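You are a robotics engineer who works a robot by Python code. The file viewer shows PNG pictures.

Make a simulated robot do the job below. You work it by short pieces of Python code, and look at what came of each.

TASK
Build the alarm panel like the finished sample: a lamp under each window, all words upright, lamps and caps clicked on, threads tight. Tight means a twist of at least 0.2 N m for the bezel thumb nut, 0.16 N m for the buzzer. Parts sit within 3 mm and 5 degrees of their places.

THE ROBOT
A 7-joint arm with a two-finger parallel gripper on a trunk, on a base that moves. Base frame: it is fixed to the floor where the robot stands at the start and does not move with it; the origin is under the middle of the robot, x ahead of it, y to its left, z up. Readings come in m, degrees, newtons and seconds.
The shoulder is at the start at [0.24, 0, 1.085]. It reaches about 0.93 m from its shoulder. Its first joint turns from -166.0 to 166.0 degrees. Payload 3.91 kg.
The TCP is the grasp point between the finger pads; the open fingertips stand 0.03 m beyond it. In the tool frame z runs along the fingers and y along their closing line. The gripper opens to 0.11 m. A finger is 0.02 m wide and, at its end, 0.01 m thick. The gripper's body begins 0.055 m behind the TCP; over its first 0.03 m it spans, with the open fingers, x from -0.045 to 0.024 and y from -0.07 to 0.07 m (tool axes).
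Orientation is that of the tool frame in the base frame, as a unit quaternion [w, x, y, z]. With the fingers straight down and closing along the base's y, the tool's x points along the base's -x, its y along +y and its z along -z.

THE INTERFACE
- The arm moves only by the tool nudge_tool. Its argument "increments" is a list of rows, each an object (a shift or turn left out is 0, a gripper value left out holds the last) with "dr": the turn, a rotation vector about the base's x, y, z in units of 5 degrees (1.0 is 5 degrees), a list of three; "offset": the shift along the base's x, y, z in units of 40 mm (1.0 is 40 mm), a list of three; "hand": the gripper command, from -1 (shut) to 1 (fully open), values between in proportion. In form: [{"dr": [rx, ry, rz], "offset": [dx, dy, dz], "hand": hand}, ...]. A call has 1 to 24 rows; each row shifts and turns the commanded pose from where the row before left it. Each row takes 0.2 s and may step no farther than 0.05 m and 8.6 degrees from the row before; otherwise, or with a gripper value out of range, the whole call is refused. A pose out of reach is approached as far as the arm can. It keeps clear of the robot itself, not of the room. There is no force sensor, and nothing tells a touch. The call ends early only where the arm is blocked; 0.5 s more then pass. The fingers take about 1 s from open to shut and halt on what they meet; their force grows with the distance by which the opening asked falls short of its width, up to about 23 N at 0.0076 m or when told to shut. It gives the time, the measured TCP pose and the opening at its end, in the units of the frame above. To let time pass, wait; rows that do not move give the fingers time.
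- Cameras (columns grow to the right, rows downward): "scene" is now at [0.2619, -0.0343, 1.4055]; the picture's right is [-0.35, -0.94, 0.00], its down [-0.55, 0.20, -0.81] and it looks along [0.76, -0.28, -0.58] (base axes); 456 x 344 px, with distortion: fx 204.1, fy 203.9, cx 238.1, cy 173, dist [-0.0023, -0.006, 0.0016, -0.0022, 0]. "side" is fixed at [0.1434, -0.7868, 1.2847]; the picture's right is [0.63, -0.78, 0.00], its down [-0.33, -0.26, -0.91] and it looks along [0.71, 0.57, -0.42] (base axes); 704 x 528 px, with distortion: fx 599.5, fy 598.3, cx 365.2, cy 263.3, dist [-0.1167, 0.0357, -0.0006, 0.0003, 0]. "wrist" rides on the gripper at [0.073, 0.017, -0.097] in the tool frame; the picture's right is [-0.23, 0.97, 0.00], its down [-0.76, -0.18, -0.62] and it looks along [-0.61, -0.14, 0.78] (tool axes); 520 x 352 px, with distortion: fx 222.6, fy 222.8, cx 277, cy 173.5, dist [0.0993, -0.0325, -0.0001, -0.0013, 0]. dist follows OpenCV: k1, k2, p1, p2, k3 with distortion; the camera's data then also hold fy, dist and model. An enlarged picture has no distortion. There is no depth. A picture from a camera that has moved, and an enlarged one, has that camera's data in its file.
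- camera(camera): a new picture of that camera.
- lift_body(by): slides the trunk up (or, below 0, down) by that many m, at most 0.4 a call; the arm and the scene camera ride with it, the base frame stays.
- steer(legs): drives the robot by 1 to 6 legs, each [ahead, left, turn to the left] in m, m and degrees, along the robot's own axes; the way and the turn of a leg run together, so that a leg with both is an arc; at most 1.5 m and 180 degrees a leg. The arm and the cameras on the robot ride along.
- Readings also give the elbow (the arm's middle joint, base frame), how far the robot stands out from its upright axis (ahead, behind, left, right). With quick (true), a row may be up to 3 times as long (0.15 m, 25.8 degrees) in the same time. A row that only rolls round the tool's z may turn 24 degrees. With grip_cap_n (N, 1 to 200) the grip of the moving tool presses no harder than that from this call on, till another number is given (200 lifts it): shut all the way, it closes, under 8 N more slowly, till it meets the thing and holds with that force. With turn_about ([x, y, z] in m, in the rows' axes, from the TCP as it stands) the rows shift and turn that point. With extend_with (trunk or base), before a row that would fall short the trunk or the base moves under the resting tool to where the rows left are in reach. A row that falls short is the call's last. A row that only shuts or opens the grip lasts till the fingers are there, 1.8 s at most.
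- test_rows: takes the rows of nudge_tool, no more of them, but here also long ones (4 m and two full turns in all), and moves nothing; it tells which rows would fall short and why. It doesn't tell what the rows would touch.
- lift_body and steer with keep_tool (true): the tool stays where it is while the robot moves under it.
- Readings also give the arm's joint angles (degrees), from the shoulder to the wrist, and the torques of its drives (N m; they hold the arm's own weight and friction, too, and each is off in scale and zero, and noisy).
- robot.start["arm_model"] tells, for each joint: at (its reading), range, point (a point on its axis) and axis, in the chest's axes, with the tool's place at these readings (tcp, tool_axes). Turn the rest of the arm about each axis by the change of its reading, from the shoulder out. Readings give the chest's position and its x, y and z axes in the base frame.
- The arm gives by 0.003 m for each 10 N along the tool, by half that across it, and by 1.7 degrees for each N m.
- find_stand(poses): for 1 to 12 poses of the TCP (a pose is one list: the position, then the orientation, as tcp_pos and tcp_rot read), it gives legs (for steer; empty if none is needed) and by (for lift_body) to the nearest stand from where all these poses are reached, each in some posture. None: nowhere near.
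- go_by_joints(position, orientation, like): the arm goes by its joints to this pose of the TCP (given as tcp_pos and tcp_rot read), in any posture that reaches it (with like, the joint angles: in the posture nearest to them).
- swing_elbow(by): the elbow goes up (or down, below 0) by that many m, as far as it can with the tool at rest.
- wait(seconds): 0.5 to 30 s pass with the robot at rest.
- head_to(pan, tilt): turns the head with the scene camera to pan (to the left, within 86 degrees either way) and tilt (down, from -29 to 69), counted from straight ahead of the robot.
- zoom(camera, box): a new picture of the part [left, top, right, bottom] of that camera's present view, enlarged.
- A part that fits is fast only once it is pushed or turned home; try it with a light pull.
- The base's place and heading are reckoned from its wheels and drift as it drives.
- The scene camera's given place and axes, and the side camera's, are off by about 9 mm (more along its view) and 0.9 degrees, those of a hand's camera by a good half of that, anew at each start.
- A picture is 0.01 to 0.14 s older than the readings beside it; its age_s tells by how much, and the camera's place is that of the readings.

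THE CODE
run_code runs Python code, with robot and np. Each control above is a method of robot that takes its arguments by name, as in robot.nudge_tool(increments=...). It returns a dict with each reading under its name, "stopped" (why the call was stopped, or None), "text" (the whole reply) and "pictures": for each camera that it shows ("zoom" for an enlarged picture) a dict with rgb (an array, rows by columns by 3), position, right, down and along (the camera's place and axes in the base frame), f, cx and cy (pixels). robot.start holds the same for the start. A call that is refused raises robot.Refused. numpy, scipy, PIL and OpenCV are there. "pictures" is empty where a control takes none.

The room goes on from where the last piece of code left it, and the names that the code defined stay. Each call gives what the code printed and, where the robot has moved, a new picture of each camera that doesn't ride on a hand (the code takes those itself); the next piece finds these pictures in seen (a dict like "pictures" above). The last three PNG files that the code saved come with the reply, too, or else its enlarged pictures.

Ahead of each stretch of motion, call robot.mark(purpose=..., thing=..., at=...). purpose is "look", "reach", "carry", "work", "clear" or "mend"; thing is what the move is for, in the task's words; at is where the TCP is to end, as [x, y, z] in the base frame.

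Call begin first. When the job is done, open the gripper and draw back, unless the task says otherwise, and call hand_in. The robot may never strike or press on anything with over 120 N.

Request:
begin()

```text
The code runs in /workdir/runs/start0.
clock: 0.0
tcp_pos: [0.5559, -0.0022, 1.0886]
tcp_rot: [0.0, 0.0, 1.0, 0.001]
grip_width: 0.1099
joint angles: [-65.3, 100.6, 57.8, 128.2, 60.7, 107.3, 109.5]
joint torques: [1.32, 11.69, -6.62, -2.86, 0.08, -0.01, 0.06]
elbow: [0.4147, 0.3058, 1.1697]
trunk travel left (down, up): [-0.6, 0.082]
robot x, y, heading: [0.0015, 0.0001, 0.1]
stands out: [0.602, 0.34, 0.372, 0.34]
chest position: [0.1401, -0.0017, 1.0847]
chest axes: [[1.0, 0.0, 0.0], [0.0, 1.0, 0.0], [0.0, 0.0, 1.0]]
head pan, tilt: [-20.4, 35.6]
at 0 s; pictures: scene, side
```

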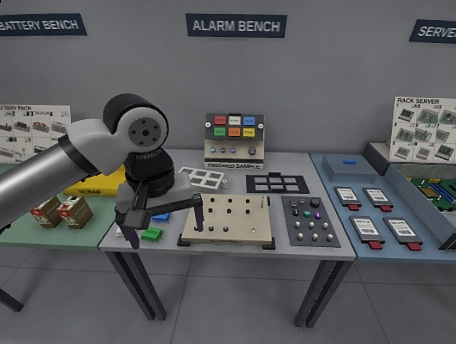

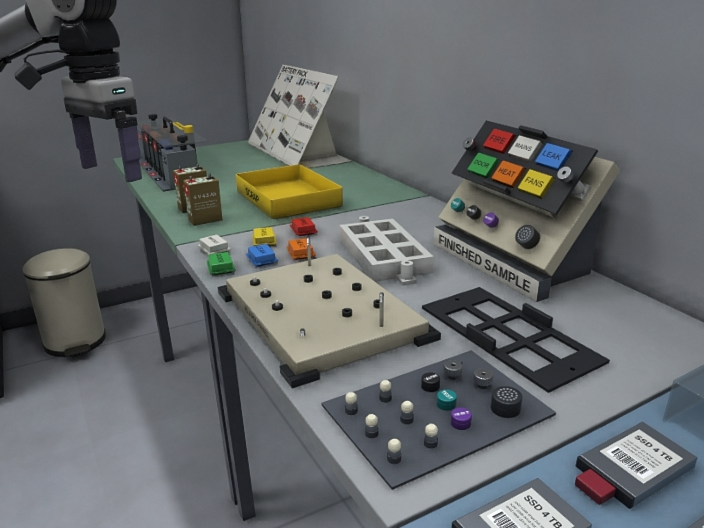

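```python
from PIL import Image
import cv2, json
print(robot.start.keys())
print(robot.start['arm_model'])
for k,v in robot.start['pictures'].items():
    print(k,{a:b for a,b in v.items() if a!='rgb'})
def Z(cam,box,name):
    r=robot.zoom(camera=cam,box=box)
    p=r['pictures']['zoom']
    Image.fromarray(p['rgb']).save(name+'.png')
    print(name,p['rgb'].shape,{a:b for a,b in p.items() if a!='rgb'})
    return p
z1=Z('side',[420,100,630,310],'z1')
z2=Z('side',[190,200,450,400],'z2')
z3=Z('side',[310,320,570,500],'z3')
```

```text
dict_keys(['stopped', 'text', 'clock', 'tcp_pos', 'tcp_rot', 'grip_width', 'joint angles', 'joint torques', 'elbow', 'trunk travel left (down, up)', 'robot x, y, heading', 'stands out', 'chest position', 'chest axes', 'head pan, tilt', 'pictures', 'arm_model'])
{'at': [-65.28, 100.59, 57.83, 128.16, 60.65, 107.31, 109.45], 'range': [[-164.0, 164.0], [-66.0, 124.0], [-147.0, 147.0], [2.0, 147.0], [-164.0, 164.0], [-115.0, 115.0], [-172.0, 172.0]], 'point': [[0.1, 0.0, 0.1], [0.1, 0.0, 0.0], [0.1444, 0.0964, 0.0199], [0.2737, 0.3058, 0.0846], [0.3376, 0.2173, 0.1355], [0.4156, -0.003, 0.2084], [0.4156, -0.0031, 0.1384]], 'axis': [[0.0, 0.0, -1.0], [0.9084, -0.4182, 0.0], [0.4111, 0.8929, 0.1838], [0.5487, -0.0813, -0.8321], [0.3185, -0.8999, 0.2979], [0.9427, 0.3336, 0.0], [0.0002, -0.0004, -1.0]], 'slides': [False, False, False, False, False, False, False], 'tcp': [0.4156, -0.0031, 0.0034], 'tool_axes': [[-1.0, -0.0006, -0.0002], [-0.0006, 1.0, -0.0004], [0.0002, -0.0004, -1.0]]}
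scene {'position': array([ 0.2619, -0.0343,  1.4055]), 'right': array([-0.3493, -0.937 ,  0.    ]), 'down': array([-0.5455,  0.2034, -0.813 ]), 'along': array([ 0.7618, -0.284 , -0.5822]), 'f': 204.1, 'cx': 238.1, 'cy': 173.0, 'fy': 203.9, 'dist': array([-0.0023, -0.006 ,  0.0016, -0.0022,  0.    ]), 'model': 'radial', 'age_s': 0.027}
wrist {'position': array([0.4835, 0.0141, 1.1845]), 'right': array([2.255e-01, 9.742e-01, 3.000e-04]), 'down': array([ 0.7621, -0.1766,  0.6229]), 'along': array([ 0.6069, -0.1403, -0.7823]), 'f': 222.6, 'cx': 277.0, 'cy': 173.5, 'fy': 222.8, 'dist': array([ 0.0993, -0.0325, -0.0001, -0.0013,  0.    ]), 'model': 'radial', 'age_s': 0.036}
side {'position': array([ 0.1434, -0.7868,  1.2847]), 'right': array([ 0.6276, -0.7786,  0.    ]), 'down': array([-0.3269, -0.2635, -0.9076]), 'along': array([ 0.7066,  0.5696, -0.4199]), 'f': 599.5, 'cx': 365.2, 'cy': 263.3, 'fy': 598.3, 'dist': array([-0.1167,  0.0357, -0.0006,  0.0003,  0.    ]), 'model': 'radial', 'age_s': 0.079}
z1 (525, 704, 3) {'position': array([ 0.1434, -0.7868,  1.2847]), 'right': array([ 0.6276, -0.7786,  0.    ]), 'down': array([-0.3269, -0.2635, -0.9076]), 'along': array([ 0.7066,  0.5696, -0.4199]), 'f': 1452.9, 'cx': -45.3, 'cy': 408.5, 'age_s': 0.079}
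z2 (525, 704, 3) {'position': array([ 0.1434, -0.7868,  1.2847]), 'right': array([ 0.6276, -0.7786,  0.    ]), 'down': array([-0.3269, -0.2635, -0.9076]), 'along': array([ 0.7066,  0.5696, -0.4199]), 'f': 1547.0, 'cx': 471.4, 'cy': 165.3, 'age_s': 0.079}
z3 (525, 704, 3) {'position': array([ 0.1434, -0.7868,  1.2847]), 'right': array([ 0.6276, -0.7786,  0.    ]), 'down': array([-0.3269, -0.2635, -0.9076]), 'along': array([ 0.7066,  0.5696, -0.4199]), 'f': 1576.6, 'cx': 148.1, 'cy': -134.6, 'age_s': 0.079}
at 0 s; pictures: z1.png, z2.png, z3.png
```

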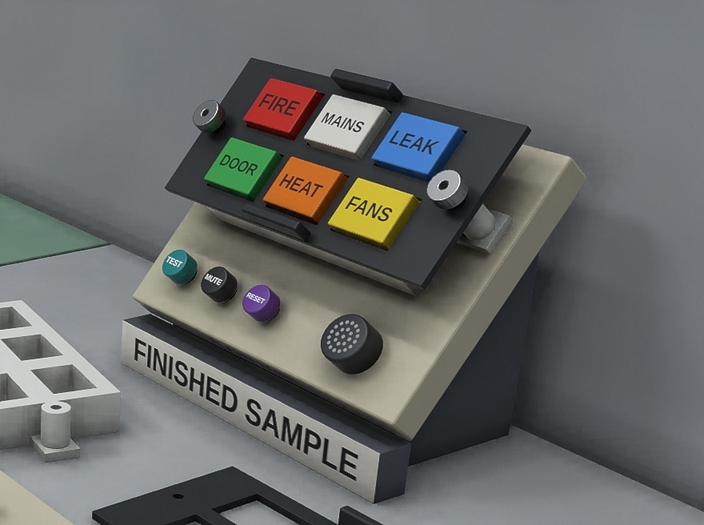

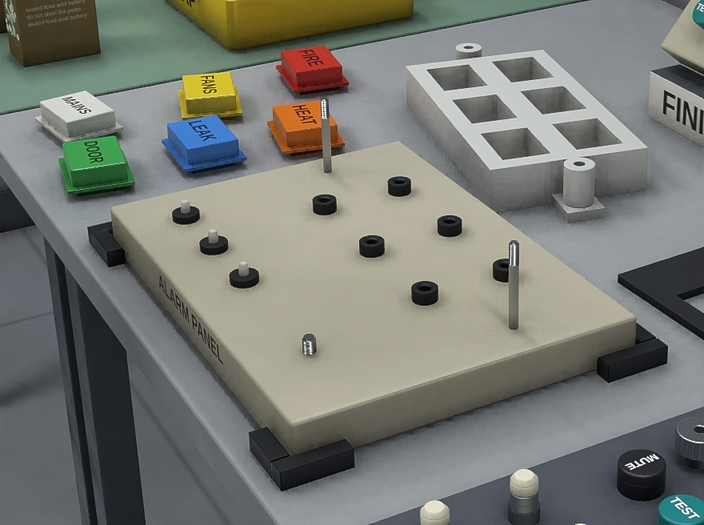

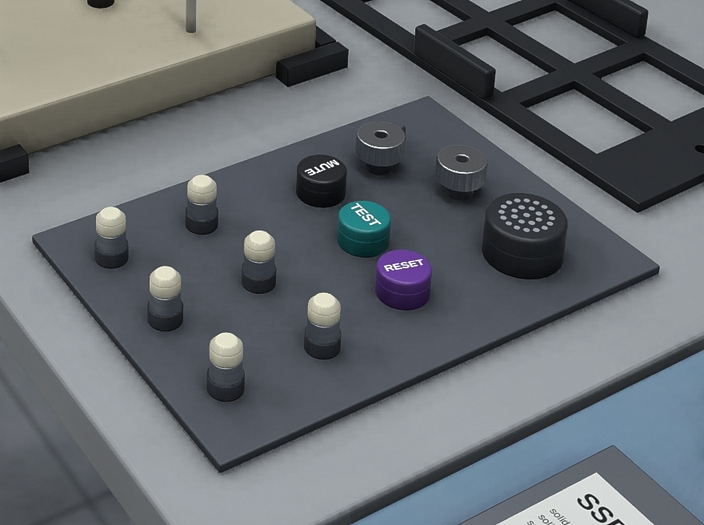

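```python
s1=Z('scene',[195,105,275,175],'s1')
s2=Z('scene',[170,160,290,255],'s2')
s3=Z('scene',[240,165,350,255],'s3')
```

```text
s1 (347, 456, 3) {'position': array([ 0.2619, -0.0343,  1.4055]), 'right': array([-0.3493, -0.937 ,  0.    ]), 'down': array([-0.5455,  0.2034, -0.813 ]), 'along': array([ 0.7618, -0.284 , -0.5822]), 'f': 1007.5, 'cx': 242.8, 'cy': 336.9, 'age_s': 0.027}
s2 (347, 456, 3) {'position': array([ 0.2619, -0.0343,  1.4055]), 'right': array([-0.3493, -0.937 ,  0.    ]), 'down': array([-0.5455,  0.2034, -0.813 ]), 'along': array([ 0.7618, -0.284 , -0.5822]), 'f': 744.5, 'cx': 257.0, 'cy': 47.3, 'age_s': 0.027}
s3 (347, 456, 3) {'position': array([ 0.2619, -0.0343,  1.4055]), 'right': array([-0.3493, -0.937 ,  0.    ]), 'down': array([-0.5455,  0.2034, -0.813 ]), 'along': array([ 0.7618, -0.284 , -0.5822]), 'f': 783.5, 'cx': 8.3, 'cy': 31.0, 'age_s': 0.027}
at 0 s; pictures: s1.png, s2.png, s3.png
```

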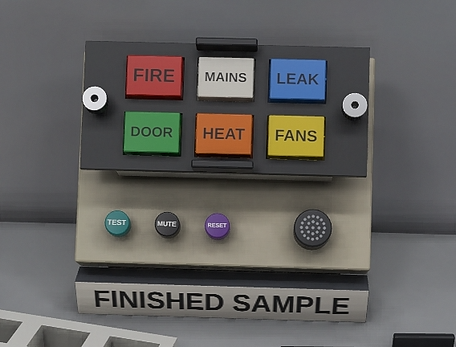

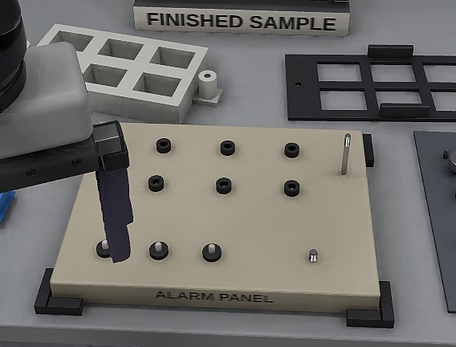

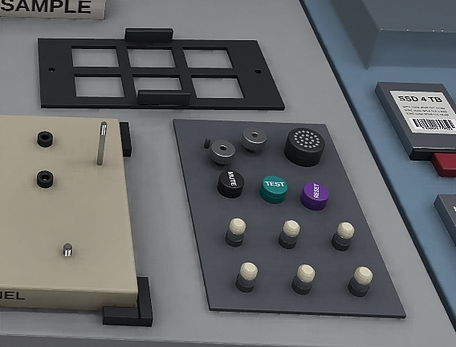

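```python
w0=robot.camera(camera='wrist')['pictures']['wrist']
Image.fromarray(w0['rgb']).resize((1040,704),Image.LANCZOS).save('w0.png')
z4=Z('side',[410,350,530,440],'z4')
z5=Z('side',[335,370,455,470],'z5')
```

```text
z4 (525, 704, 3) {'position': array([ 0.1434, -0.7868,  1.2847]), 'right': array([ 0.6276, -0.7786,  0.    ]), 'down': array([-0.3269, -0.2635, -0.9076]), 'along': array([ 0.7066,  0.5696, -0.4199]), 'f': 3369.8, 'cx': -246.5, 'cy': -490.1, 'age_s': 0.079}
z5 (525, 704, 3) {'position': array([ 0.1434, -0.7868,  1.2847]), 'right': array([ 0.6276, -0.7786,  0.    ]), 'down': array([-0.3269, -0.2635, -0.9076]), 'along': array([ 0.7066,  0.5696, -0.4199]), 'f': 3043.8, 'cx': 198.0, 'cy': -545.1, 'age_s': 0.079}
at 0 s; pictures: w0.png, z4.png, z5.png
```

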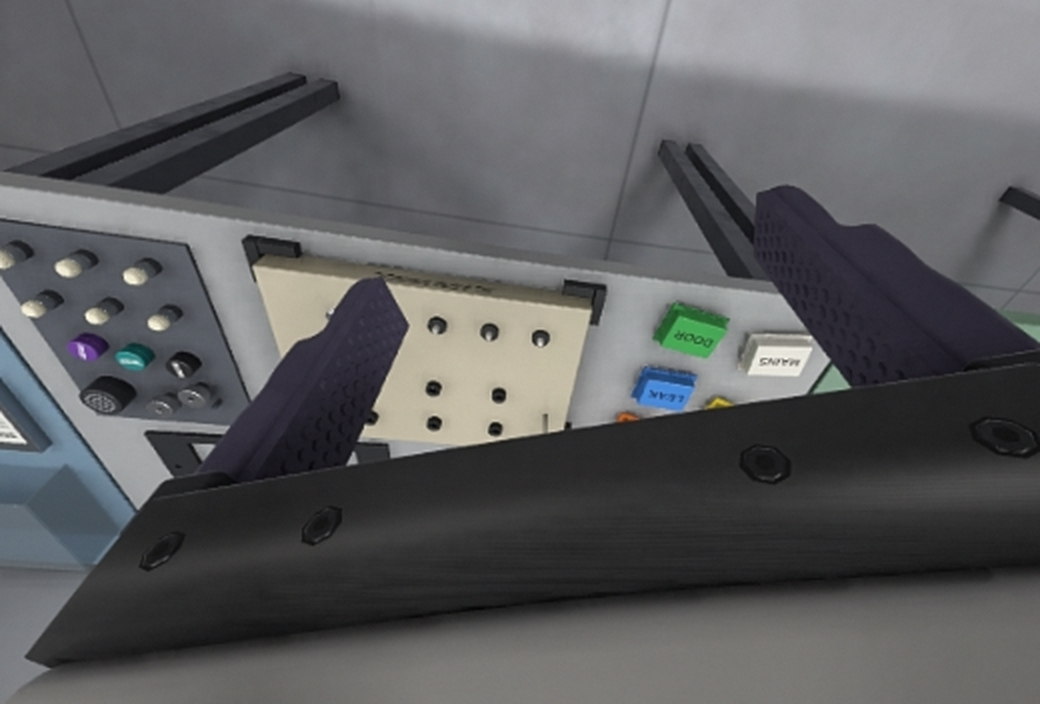

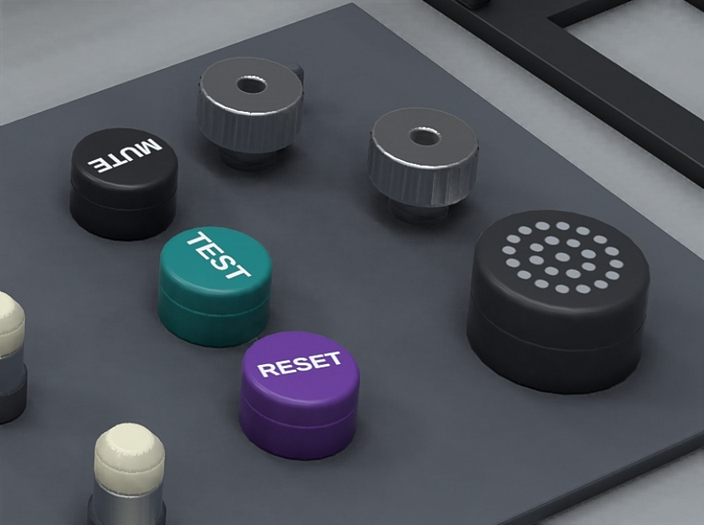

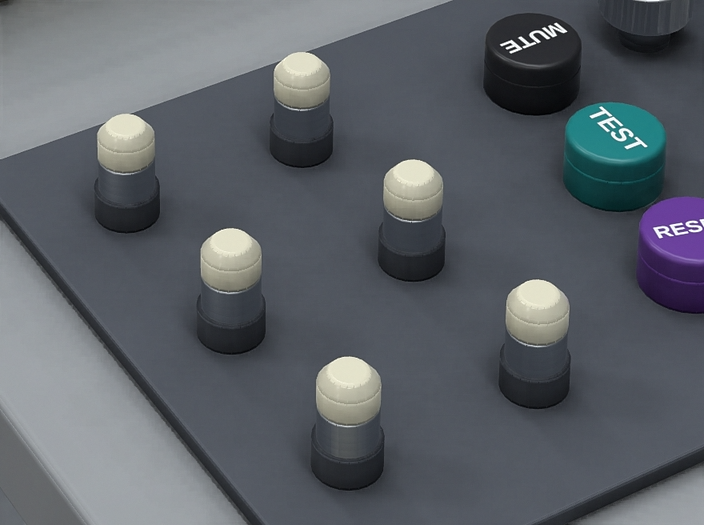

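```python
z6=Z('side',[195,205,325,290],'z6')
z7=Z('side',[330,205,450,295],'z7')
z8=Z('side',[510,130,630,230],'z8')
```

```text
z6 (525, 704, 3) {'position': array([ 0.1434, -0.7868,  1.2847]), 'right': array([ 0.6276, -0.7786,  0.    ]), 'down': array([-0.3269, -0.2635, -0.9076]), 'along': array([ 0.7066,  0.5696, -0.4199]), 'f': 3202.9, 'cx': 919.0, 'cy': 347.7, 'age_s': 0.079}
z7 (525, 704, 3) {'position': array([ 0.1434, -0.7868,  1.2847]), 'right': array([ 0.6276, -0.7786,  0.    ]), 'down': array([-0.3269, -0.2635, -0.9076]), 'along': array([ 0.7066,  0.5696, -0.4199]), 'f': 3478.6, 'cx': 207.3, 'cy': 339.8, 'age_s': 0.079}
z8 (525, 704, 3) {'position': array([ 0.1434, -0.7868,  1.2847]), 'right': array([ 0.6276, -0.7786,  0.    ]), 'down': array([-0.3269, -0.2635, -0.9076]), 'along': array([ 0.7066,  0.5696, -0.4199]), 'f': 3036.0, 'cx': -706.2, 'cy': 694.5, 'age_s': 0.079}
at 0 s; pictures: z6.png, z7.png, z8.png
```

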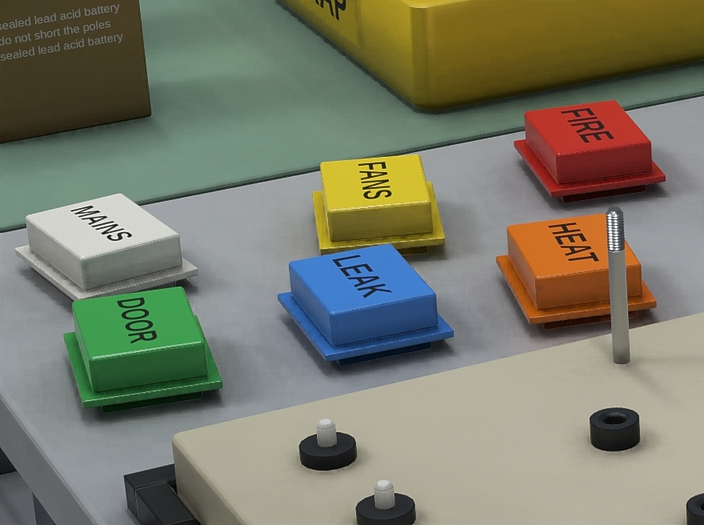

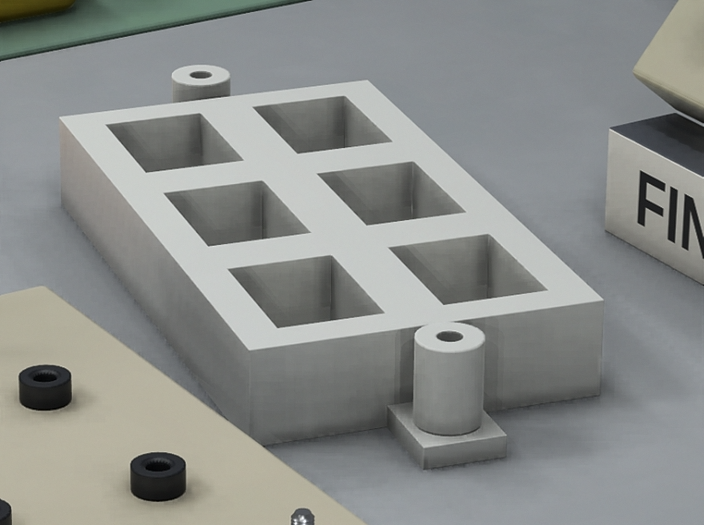

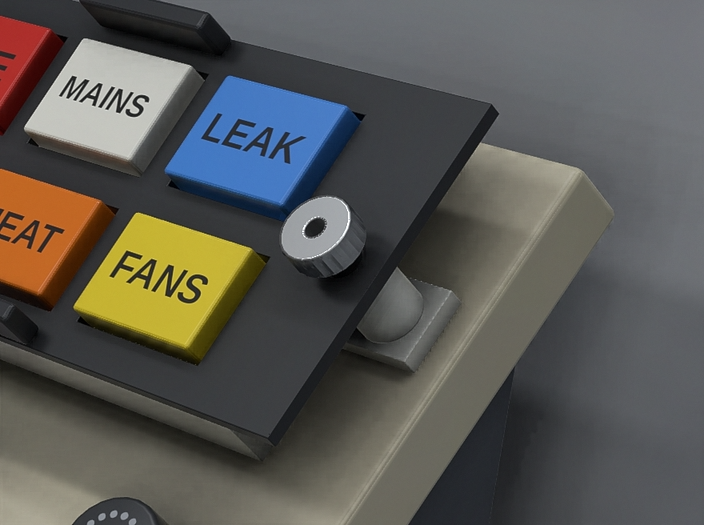

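```python
from scipy.spatial.transform import Rotation as Rot
from scipy.optimize import least_squares
import pickle, os
def Rcam(p):
    R=np.array([p['right'],p['down'],p['along']],float)
    u,s,vt=np.linalg.svd(R); return u@vt
def mosaic(cam,box,F,tile,step=None):
    """undistorted mosaic of a camera's region at focal F, from zoom tiles"""
    l,t,r,b=box; tw,th=tile
    ps=[]
    nx=int(np.ceil((r-l-tw)/(tw*0.85)))+1 if r-l>tw else 1
    ny=int(np.ceil((b-t-th)/(th*0.85)))+1 if b-t>th else 1
    for y in np.linspace(t,max(t,b-th),ny):
        for x in np.linspace(l,max(l,r-tw),nx):
            ps.append(robot.zoom(camera=cam,box=[int(x),int(y),int(x)+tw,int(y)+th])['pictures']['zoom'])
    x0=min((-p['cx'])/p['f'] for p in ps); x1=max((p['rgb'].shape[1]-1-p['cx'])/p['f'] for p in ps)
    y0=min((-p['cy'])/p['f'] for p in ps); y1=max((p['rgb'].shape[0]-1-p['cy'])/p['f'] for p in ps)
    W=int((x1-x0)*F)+1; H=int((y1-y0)*F)+1; cx=-x0*F; cy=-y0*F
    acc=np.zeros((H,W,3),np.float32); wt=np.zeros((H,W),np.float32)
    for p in ps:
        s=F/p['f']; M=np.array([[s,0,cx-s*p['cx']],[0,s,cy-s*p['cy']]])
        h,w=p['rgb'].shape[:2]
        wy=np.minimum(np.arange(h)+1,h-np.arange(h))[:,None]; wx=np.minimum(np.arange(w)+1,w-np.arange(w))[None,:]
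        m=(np.minimum(wy,40)*np.minimum(wx,40)).astype(np.float32)
        mw=cv2.warpAffine(m,M,(W,H),flags=cv2.INTER_LINEAR)
        iw=cv2.warpAffine(p['rgb'].astype(np.float32),M,(W,H),flags=cv2.INTER_CUBIC,borderMode=cv2.BORDER_REPLICATE)
        acc+=iw*mw[...,None]; wt+=mw
    img=np.clip(acc/np.maximum(wt,1e-6)[...,None],0,255).astype(np.uint8)
    q={k:ps[0][k] for k in ['position','right','down','along']}
    q.update(rgb=img,f=F,cx=cx,cy=cy,n=len(ps))
    return q
import time
t0=time.time()
SD0=mosaic('side',[190,195,620,495],3500,(116,87))
SC0=mosaic('scene',[105,150,345,255],1220,(76,57))
print(time.time()-t0,SD0['rgb'].shape,SD0['n'],SC0['rgb'].shape,SC0['n'])
Image.fromarray(SD0['rgb']).save('SD0.png');Image.fromarray(SC0['rgb']).save('SC0.png')
print({a:b for a,b in SD0.items() if a!='rgb'},{a:b for a,b in SC0.items() if a!='rgb'})
```

```text
41.27802062034607 (1820, 2615, 3) 20 (636, 1436, 3) 8
{'position': array([ 0.1434, -0.7868,  1.2847]), 'right': array([ 0.6276, -0.7786,  0.    ]), 'down': array([-0.3269, -0.2635, -0.9076]), 'along': array([ 0.7066,  0.5696, -0.4199]), 'f': 3500, 'cx': 1063.0393167427476, 'cy': 410.82775201786023, 'n': 20} {'position': array([ 0.2619, -0.0343,  1.4055]), 'right': array([-0.3493, -0.937 ,  0.    ]), 'down': array([-0.5455,  0.2034, -0.813 ]), 'along': array([ 0.7618, -0.284 , -0.5822]), 'f': 1220, 'cx': 793.9745679817411, 'cy': 141.4870866918901, 'n': 8}
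at 0 s; pictures: SC0.png
```

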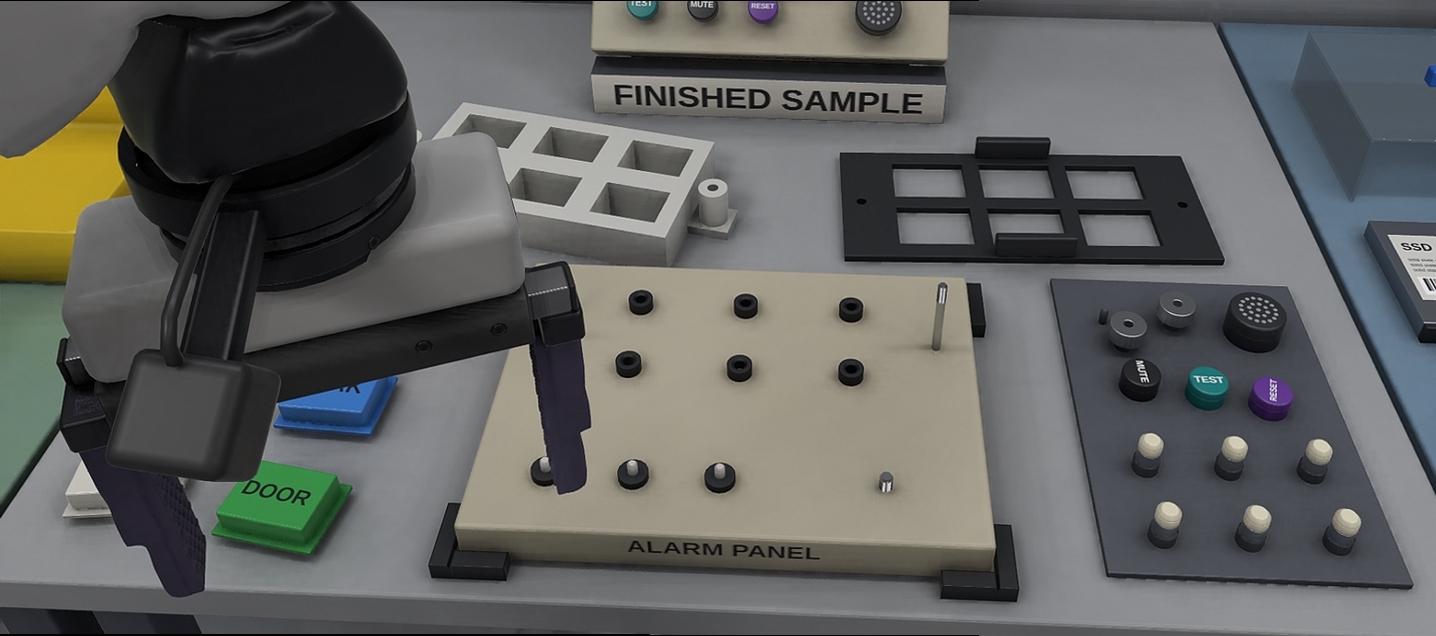

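View /workdir/runs/start0/SD0.png

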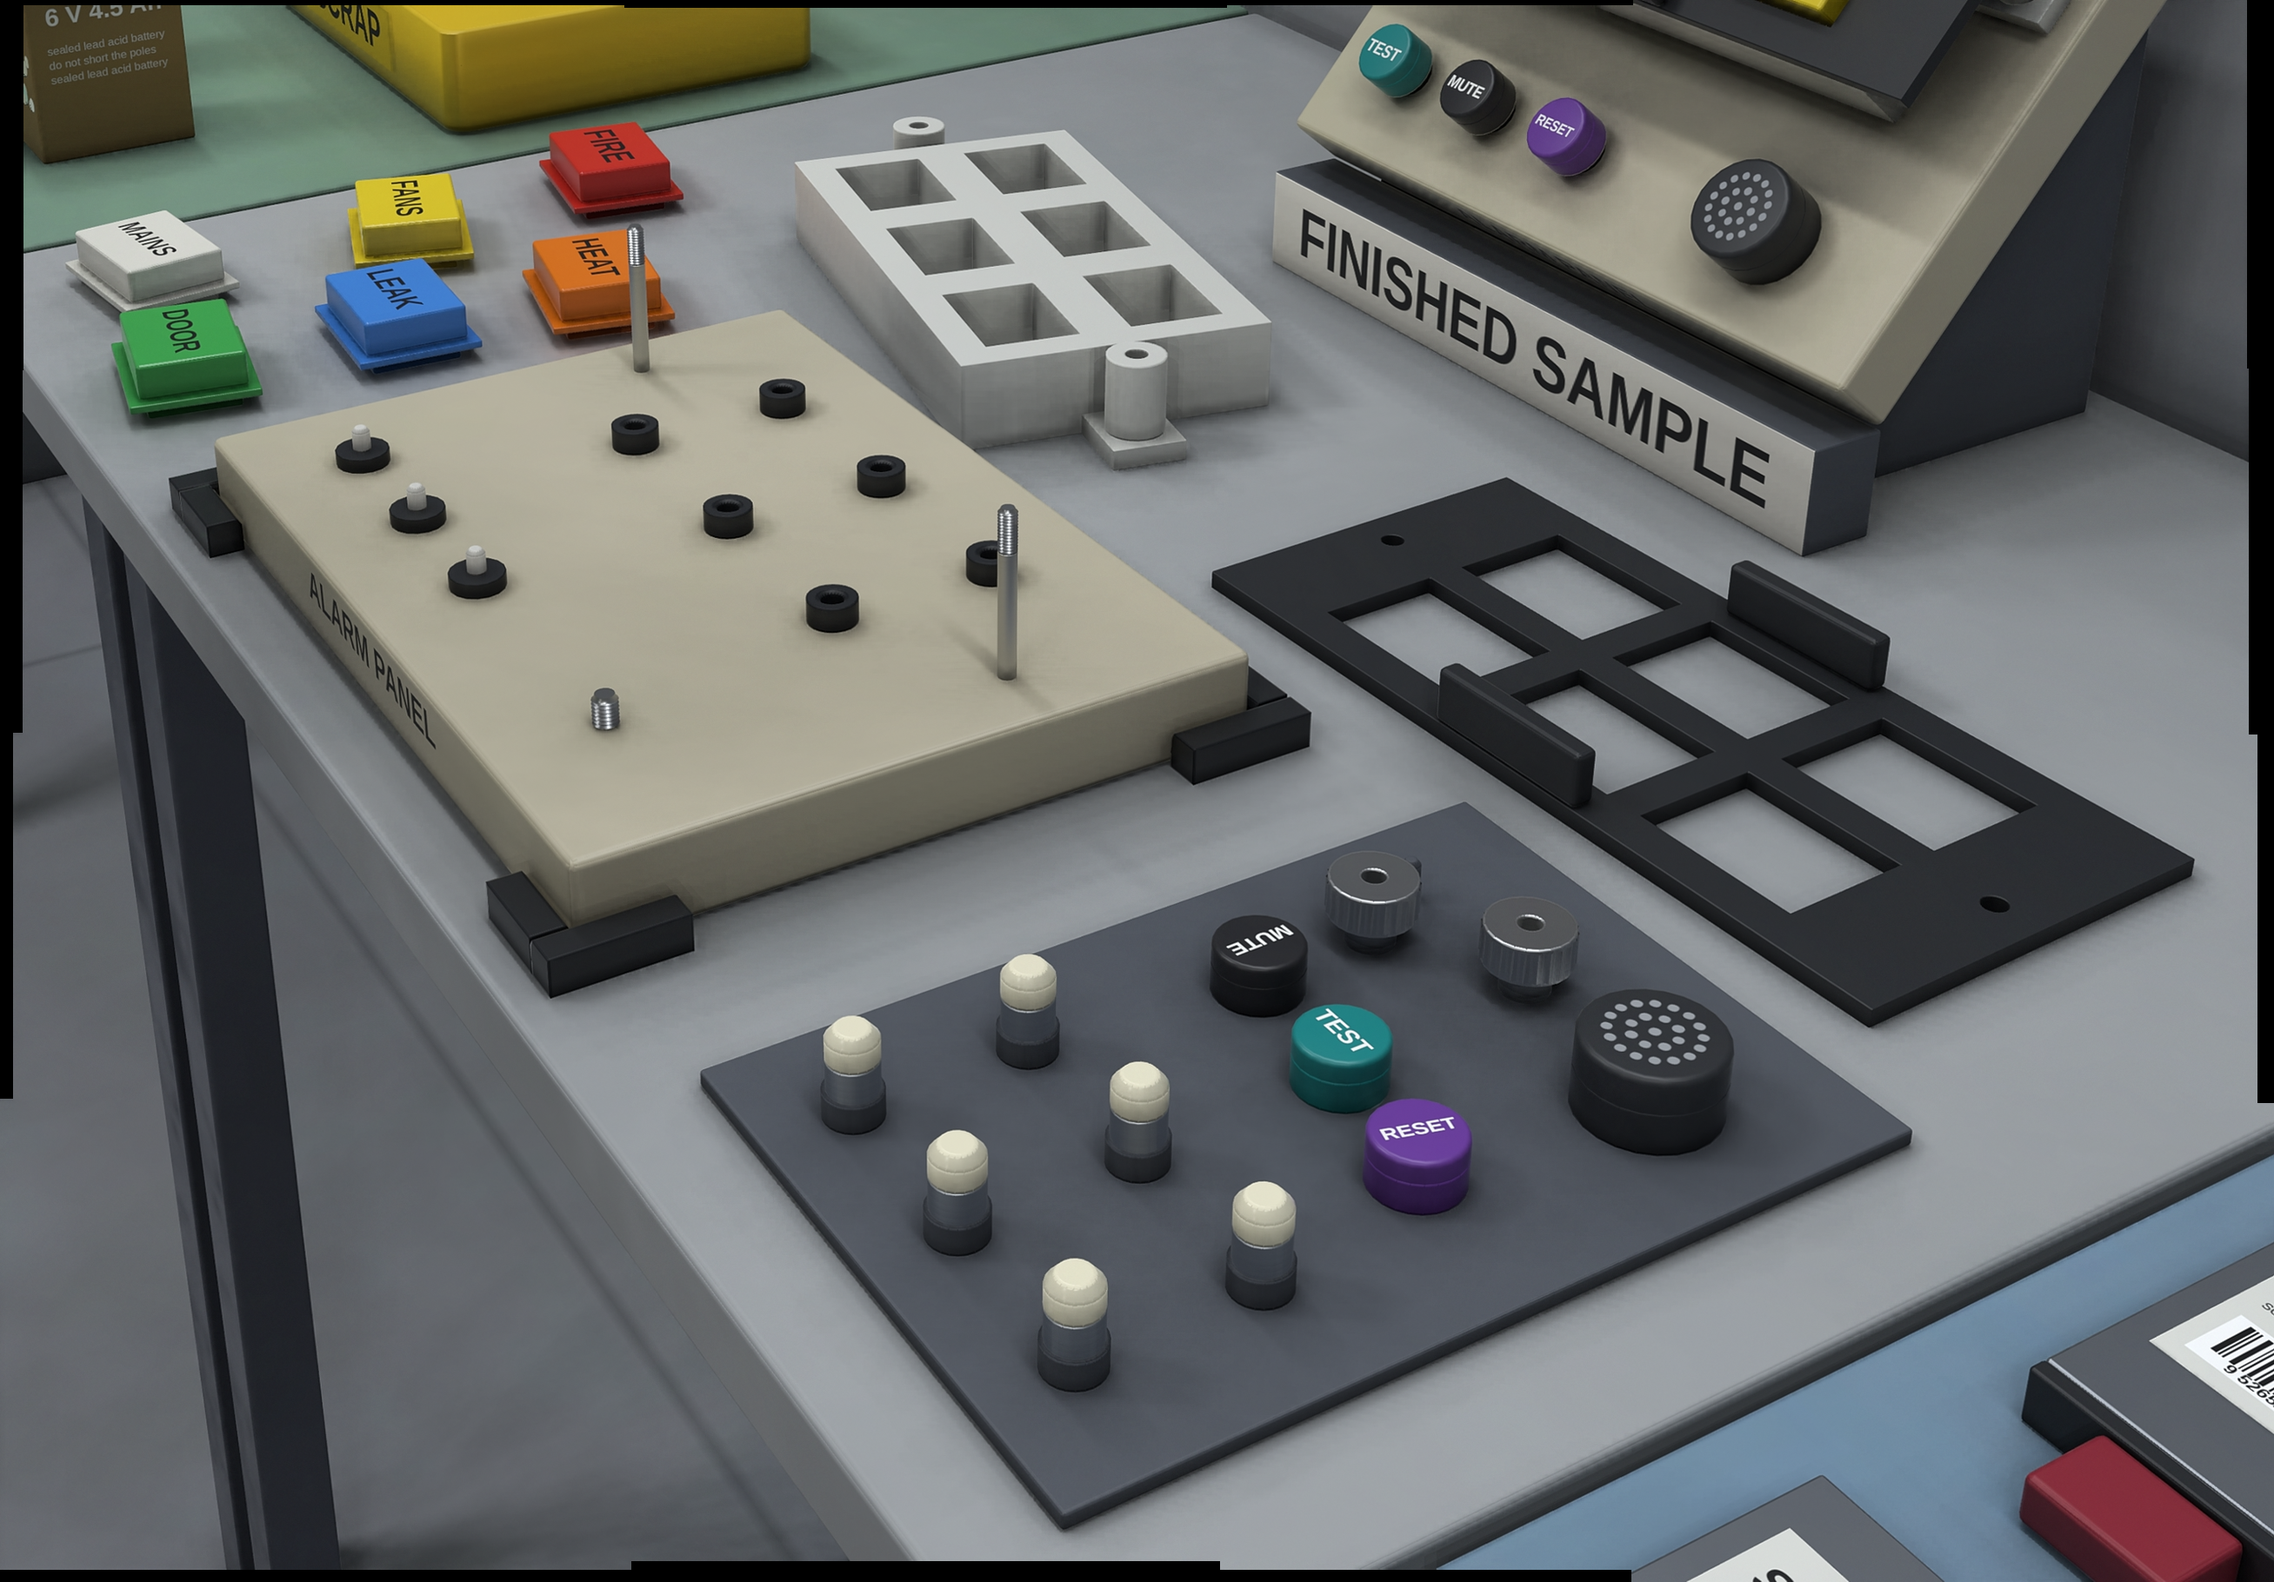

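```python
W0=mosaic('wrist',[0,90,420,240],1300,(87,59))
Image.fromarray(W0['rgb']).save('W0.png')
print(W0['rgb'].shape,{a:b for a,b in W0.items() if a!='rgb'})
W0['tcp']=np.array(robot.start['tcp_pos']);W0['quat']=np.array(robot.start['tcp_rot'])
print(robot.start['tcp_pos'],robot.start['tcp_rot'])
```

```text
(866, 2324, 3) {'position': array([0.4835, 0.0141, 1.1845]), 'right': array([2.255e-01, 9.742e-01, 3.000e-04]), 'down': array([ 0.7621, -0.1766,  0.6229]), 'along': array([ 0.6069, -0.1403, -0.7823]), 'f': 1300, 'cx': 1505.6716417910447, 'cy': 481.6929720071471, 'n': 18}
[0.5559, -0.0022, 1.0886] [0.0, 0.0, 1.0, 0.001]
at 0 s; pictures: none, as the robot has not moved
```

View /workdir/runs/start0/W0.png

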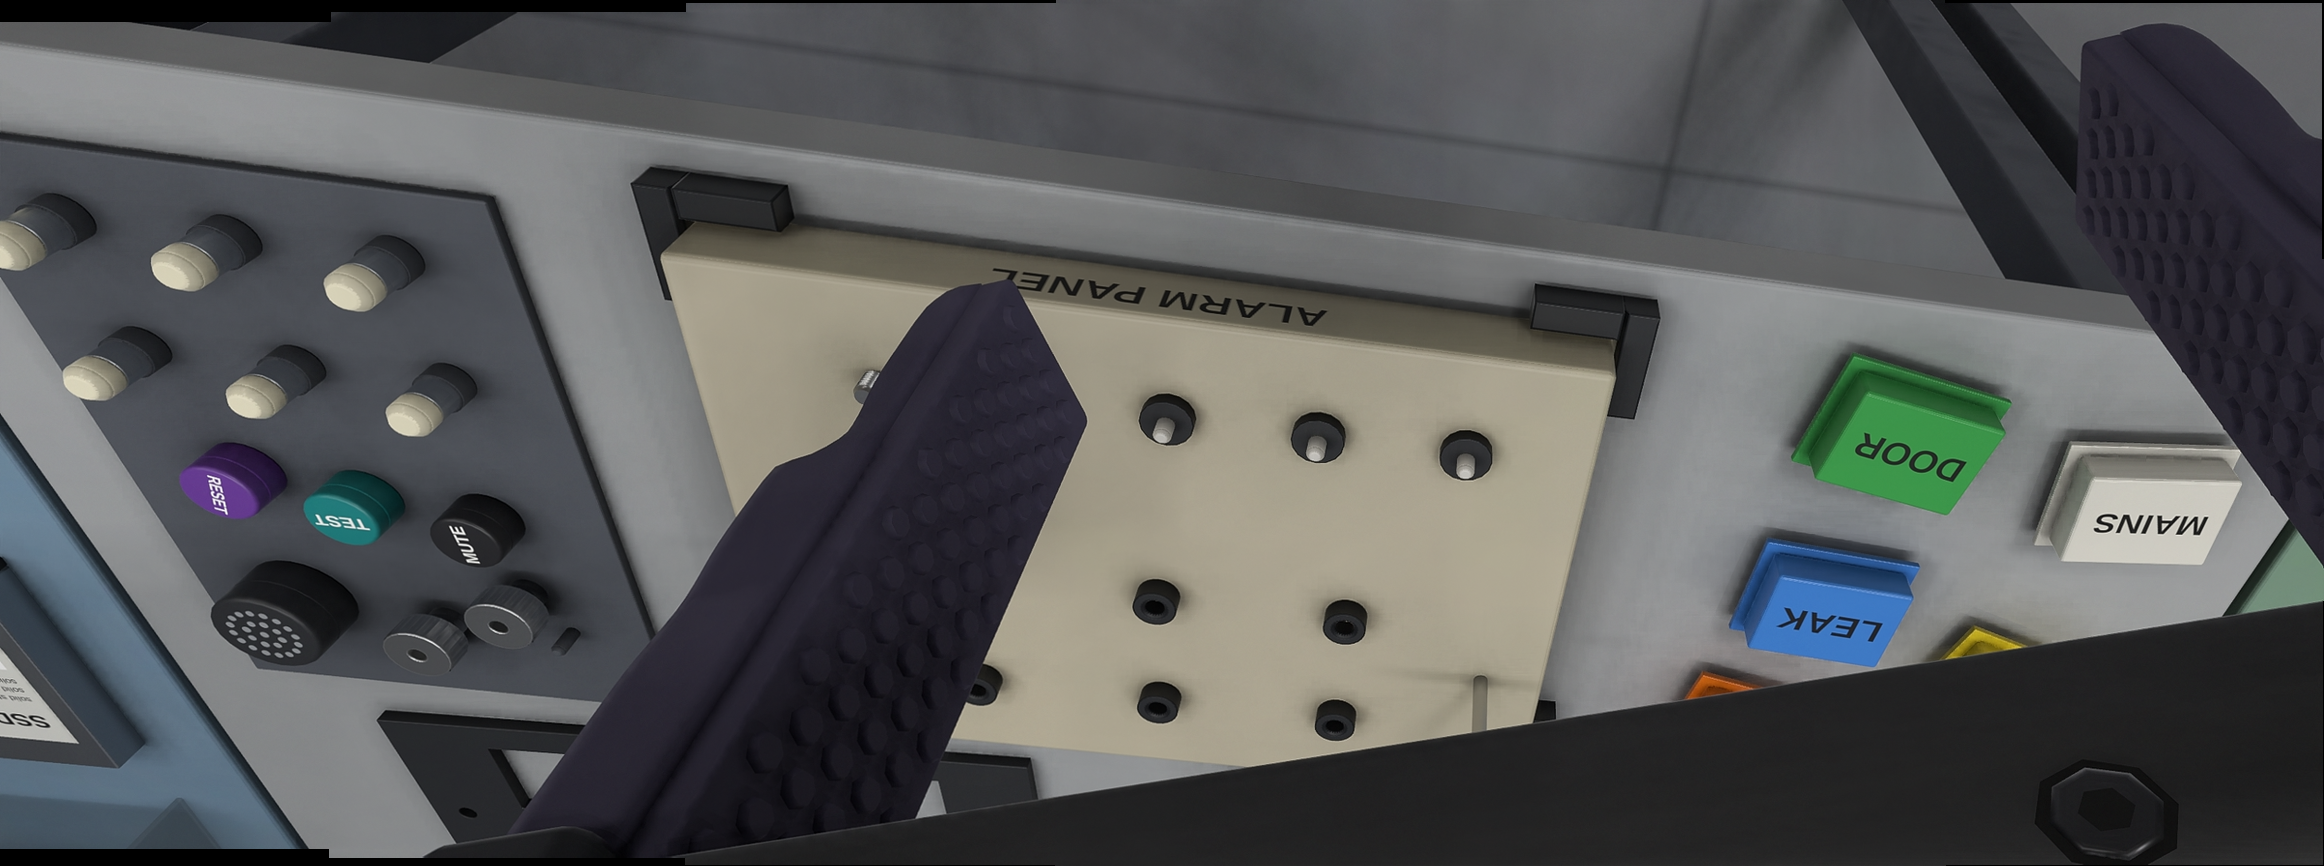

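```python
def proj(p,X):
    X=np.atleast_2d(X); R=p['R'] if 'R' in p else Rcam(p)
    c=(X-p['position'])@R.T
    return np.stack([p['cx']+p['f']*c[:,0]/c[:,2],p['cy']+p['f']*c[:,1]/c[:,2]],1)
def ray(p,uv):
    R=p['R'] if 'R' in p else Rcam(p)
    d=R.T@np.array([(uv[0]-p['cx'])/p['f'],(uv[1]-p['cy'])/p['f'],1.]); return d/np.linalg.norm(d)
def onz(p,uv,z):
    d=ray(p,uv); return p['position']+d*(z-p['position'][2])/d[2]
def tri(obs):
    A=np.zeros((3,3));b=np.zeros(3)
    for p,uv in obs:
        d=ray(p,uv);M=np.eye(3)-np.outer(d,d);A+=M;b+=M@p['position']
    X=np.linalg.solve(A,b)
    return X,[np.linalg.norm(np.cross(ray(p,uv),X-p['position'])) for p,uv in obs]
k=2615/2296
F={ # side(resized), scene, wrist
'sBL':((790,394),(640,298),(1335,724)),
'sBM':((889,472),(745,302),(1158,707)),
'sBR':((999,560),(851,305),(979,690)),
'sFL':((641,430),(628,360),(1344,626)),
'sFM':((735,512),(739,364),(1155,606)),
'sFR':((840,604),(851,368),None),
'p1':((364,433),None,(1465,471)),
'p2':((420,491),(632,464),(1316,454)),
'p3':((480,555),(720,467),(1163,436)),
'bs':((611,701),(886,476),None),
'stR':((1017,513),(943,285),None),
'stRb':((1017,680),(936,347),None),
'stLb':((648,372),None,(1480,680)),
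'nut1':((1387,885),(1128,323),(498,627)),
'nut2':((1545,932),(1178,302),(416,655)),
'buz':((1670,1042),(1257,309),(264,635)),
'mute':((1272,950),(1141,372),(470,543)),
'test':((1356,1042),(1208,380),(342,522)),
'reset':((1432,1140),(1273,390),(218,494)),
'L1':((860,1040),(1168,510),(346,296)),
'L2':((966,1156),(1257,513),(172,276)),
'L3':((1086,1287),(1348,517),None),
'L4':((1038,977),(1150,440),(406,422)),
'L5':((1150,1086),(1235,444),(247,404)),
'L6':((1276,1208),(1320,447),(84,386)),
'bzL':((1405,545),(861,201),None),
'bzR':((2014,913),(1182,205),(467,812)),
'gR':((1147,357),(713,187),None),
'gFR':((971,370),(668,236),None),
'gBR':((1283,325),(714,142),None),
'gBL':((1075,131),(464,103),None),
'trFL':((708,1083),(1107,573),(492,198)),
'trFR':((1073,1531),(1412,584),None),
'trBL':((1479,810),(1051,279),None),
'trBR':((1930,1141),(1288,286),(258,668)),
'pFR':((578,875),(995,547),(662,256)),
'pFL':((218,443),(455,528),(1615,377)),
'pBR':((1260,660),(965,279),None),
'door':((182,335),(276,494),(1910,457)),
'mains':((150,242),None,(2150,524)),
'leak':((392,291),None,(1830,625)),
}
np.set_printoptions(precision=4,suppress=True,linewidth=150)
X0={}
for n,(a,b,c) in F.items():
    obs=[(SD0,np.array(a)*k)]
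    if b: obs.append((SC0,b))
    if c: obs.append((W0,c))
    X,e=tri(obs);X0[n]=X;print(n,X,np.round(np.array(e)*1000,1))
```

```text
sBL [ 0.865  -0.1467  0.8324] [7.  8.2 1.6]
sBM [ 0.8383 -0.2126  0.8326] [5.9 6.8 1.4]
sBR [ 0.8121 -0.2784  0.8327] [5.3 6.  1.9]
sFL [ 0.8124 -0.1258  0.832 ] [6.8 7.7 1.1]
sFM [ 0.786  -0.1918  0.832 ] [5.6 6.3 0.9]
sFR [ 0.7586 -0.2584  0.8332] [4.7 4.7]
p1 [ 0.7445 -0.0603  0.8332] [3.1 3.1]
p2 [ 0.7283 -0.1081  0.8359] [5.9 6.3 0.4]
p3 [ 0.7093 -0.1555  0.8361] [5.3 5.5 0.2]
bs [ 0.6736 -0.245   0.8333] [3.9 3.9]
stR [ 0.7623 -0.3211  0.8823] [3.7 3.7]
stRb [ 0.7635 -0.321   0.8268] [3.6 3.6]
stLb [ 0.8572 -0.0828  0.8221] [3.7 3.7]
nut1 [ 0.7473 -0.4558  0.82  ] [2.  2.8 1.7]
nut2 [ 0.7532 -0.4991  0.8205] [1.6 3.1 2.3]
buz [ 0.7284 -0.5459  0.8222] [1.  2.4 2.1]
mute [ 0.711  -0.4434  0.8135] [1.5 2.4 1.7]
test [ 0.6904 -0.4811  0.8141] [1.  1.7 1.6]
reset [ 0.6686 -0.5151  0.8143] [0.7 1.9 1.7]
L1 [ 0.6057 -0.3925  0.8235] [1.4 0.6 0.9]
L2 [ 0.5868 -0.4396  0.8239] [0.8 0.4 1.1]
L3 [ 0.567  -0.4869  0.8239] [0.9 0.9]
L4 [ 0.6526 -0.4112  0.8239] [1.4 1.2 0.4]
L5 [ 0.6335 -0.4582  0.8239] [0.5 0.8 0.9]
L6 [ 0.6147 -0.5054  0.824 ] [0.5 1.6 1.2]
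bzL [ 0.945  -0.3452  0.8054] [5.3 5.3]
bzR [ 0.8639 -0.582   0.8014] [1.3 4.2 3.4]
gR [ 0.9604 -0.2297  0.8369] [7.2 7.2]
gFR [ 0.9201 -0.1832  0.8334] [7.9 7.9]
gBR [ 1.0189 -0.2487  0.8344] [7.4 7.4]
gBL [ 1.1365 -0.0696  0.836 ] [10.5 10.5]
trFL [ 0.5958 -0.3505  0.796 ] [1.4 1.7 0.3]
trFR [ 0.5315 -0.5103  0.7967] [0.9 0.9]
trBL [ 0.8199 -0.4431  0.8022] [2.4 2.4]
trBR [ 0.7598 -0.6014  0.7995] [1.2 3.9 3.3]
pFR [ 0.6167 -0.2872  0.8219] [3.2 2.7 0.6]
pFL [ 0.7299 -0.0049  0.8213] [7.2 7.2 0.2]
pBR [ 0.8174 -0.3695  0.8264] [3.2 3.2]
door [0.7923 0.0912 0.815 ] [ 9.7 10.1  0.4]
mains [0.8426 0.1797 0.8094] [5.1 5.1]
leak [0.8632 0.0579 0.8147] [5.4 5.4]
at 0 s; pictures: none, as the robot has not moved
```

```python
def adj(p,d):
    q=dict(p); R=Rcam(p)
    q['R']=R@Rot.from_rotvec(d[3:]).as_matrix().T; q['position']=p['position']+d[:3]; return q
groups=[['sBL','sBM','sBR','sFL','sFM','sFR'],['p1','p2','p3'],['L1','L2','L3','L4','L5','L6'],['mute','test','reset'],['nut1','nut2'],['bzL','bzR'],['gFR','gBR','gBL'],['trFL','trFR','trBL','trBR'],['pFR','pFL','pBR'],['door','mains','leak'],['stRb','stLb']]
names=list(F)
def res(x):
    cams=[adj(SD0,x[0:6]),adj(SC0,x[6:12]),adj(W0,x[12:18])]
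    P=dict(zip(names,x[18:].reshape(-1,3)));r=[]
    for n in names:
        for i,(c,uv) in enumerate(zip(cams,F[n])):
            if uv is None: continue
            uv=np.array(uv)*(k if i==0 else 1)
            r+=list((proj(c,P[n])[0]-uv)/[2,1,1.5][i])
    for g in groups:
        z=np.array([P[n][2] for n in g]); r+=list((z-z.mean())/0.0002)
    r+=list(x[0:3]/0.006)+list(x[3:6]/0.009)+list(x[6:9]/0.006)+list(x[9:12]/0.009)+list(x[12:15]/0.003)+list(x[15:18]/0.005)
    return np.array(r)
x0=np.concatenate([np.zeros(18)]+[X0[n] for n in names])
s=least_squares(res,x0,loss='soft_l1',x_scale=0.001)
print(s.cost,s.x[:18].reshape(3,6))
P0=dict(zip(names,s.x[18:].reshape(-1,3)))
d=(P0['sBL']-P0['sBR'])+(P0['sFL']-P0['sFR']); yaw0=np.arctan2(-d[0],d[1]);print('yaw',np.degrees(yaw0))
c0=np.mean([P0[n] for n in groups[0]],0);print(c0)
Rz=lambda a:np.array([[np.cos(a),-np.sin(a),0],[np.sin(a),np.cos(a),0],[0,0,1]])
for n in names: print(n,P0[n],np.round(Rz(-yaw0)@(P0[n]-c0)*1000,1))
SDa=adj(SD0,s.x[:6]);SCa=adj(SC0,s.x[6:12]);W0a=adj(W0,s.x[12:18])
```

```text
27.817325265670952 [[-0.0024  0.0002 -0.0003  0.0103 -0.0015 -0.0079]
 [ 0.0035 -0.0029 -0.0004 -0.0069  0.0118  0.0183]
 [-0.0002  0.0006  0.0002 -0.0017 -0.003   0.0001]]
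yaw -21.565101342599533
[ 0.8122 -0.2003  0.8345]
sBL [ 0.8647 -0.1449  0.8345] [28.5 70.8 -0. ]
sBM [ 0.8385 -0.2107  0.8345] [28.3 -0.  -0. ]
sBR [ 0.8126 -0.2762  0.8345] [ 28.3 -70.4  -0. ]
sFL [ 0.8117 -0.1243  0.8345] [-28.4  70.5   0. ]
sFM [ 0.7858 -0.19    0.8345] [-28.4  -0.1   0. ]
sFR [ 0.76   -0.2558  0.8345] [-28.2 -70.8   0. ]
p1 [ 0.7453 -0.0603  0.8398] [-113.7  105.7    5.2]
p2 [ 0.727  -0.107   0.8398] [-113.6   55.4    5.2]
p3 [ 0.7084 -0.1541  0.8398] [-113.5    4.8    5.2]
bs [ 0.6736 -0.2433  0.8368] [-113.2  -91.     2.3]
stR [ 0.7654 -0.3181  0.8827] [  -0.2 -126.7   48.2]
stRb [ 0.7657 -0.3182  0.8277] [   0.  -126.7   -6.8]
stLb [ 0.8588 -0.083   0.8277] [  0.2 126.2  -6.8]
nut1 [ 0.7488 -0.4536  0.8218] [  34.1 -258.8  -12.7]
nut2 [ 0.7551 -0.4969  0.8218] [  55.9 -296.8  -12.7]
buz [ 0.7304 -0.5438  0.8236] [  50.2 -349.5  -10.9]
mute [ 0.7121 -0.4411  0.8161] [  -4.6 -260.7  -18.4]
test [ 0.6919 -0.4789  0.8162] [  -9.5 -303.3  -18.3]
reset [ 0.6704 -0.5129  0.8162] [ -17.  -342.8  -18.3]
L1 [ 0.6064 -0.3906  0.8268] [-121.4 -252.6   -7.7]
L2 [ 0.5879 -0.4377  0.8269] [-121.3 -303.2   -7.6]
L3 [ 0.5692 -0.4849  0.8268] [-121.4 -354.    -7.7]
L4 [ 0.6534 -0.4092  0.8268] [ -70.9 -252.6   -7.7]
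L5 [ 0.6348 -0.4561  0.8268] [ -71.  -303.1   -7.7]
L6 [ 0.6163 -0.5032  0.8268] [ -70.8 -353.7   -7.7]
bzL [ 0.9515 -0.3411  0.8019] [181.3 -79.7 -32.6]
bzR [ 0.8671 -0.5802  0.8018] [ 190.6 -333.1  -32.7]
gR [ 0.9657 -0.2253  0.8344] [151.9  33.2  -0.2]
gFR [ 0.9243 -0.179   0.8311] [96.4 61.1 -3.4]
gBR [ 1.0257 -0.244   0.831 ] [214.5  37.9  -3.5]
gBL [ 1.1453 -0.0628  0.831 ] [259.2 250.3  -3.5]
trFL [ 0.5963 -0.3485  0.8002] [-146.4 -217.2  -34.3]
trFR [ 0.5332 -0.5083  0.8003] [-146.3 -389.   -34.3]
trBL [ 0.8251 -0.4399  0.8003] [ 100.  -218.1  -34.2]
trBR [ 0.7627 -0.5992  0.8003] [ 100.5 -389.2  -34.2]
pFR [ 0.6167 -0.2854  0.8259] [-150.5 -151.    -8.6]
pFL [ 0.7277 -0.0048  0.826 ] [-150.5  150.8   -8.5]
pBR [ 0.8213 -0.3664  0.8259] [  69.5 -151.1   -8.6]
door [0.7887 0.0905 0.8202] [-128.8  261.8  -14.4]
mains [0.8409 0.1755 0.8201] [-111.5  360.1  -14.4]
leak [0.8657 0.0572 0.8202] [-44.9 259.2 -14.3]
at 0 s; pictures: none, as the robot has not moved
```

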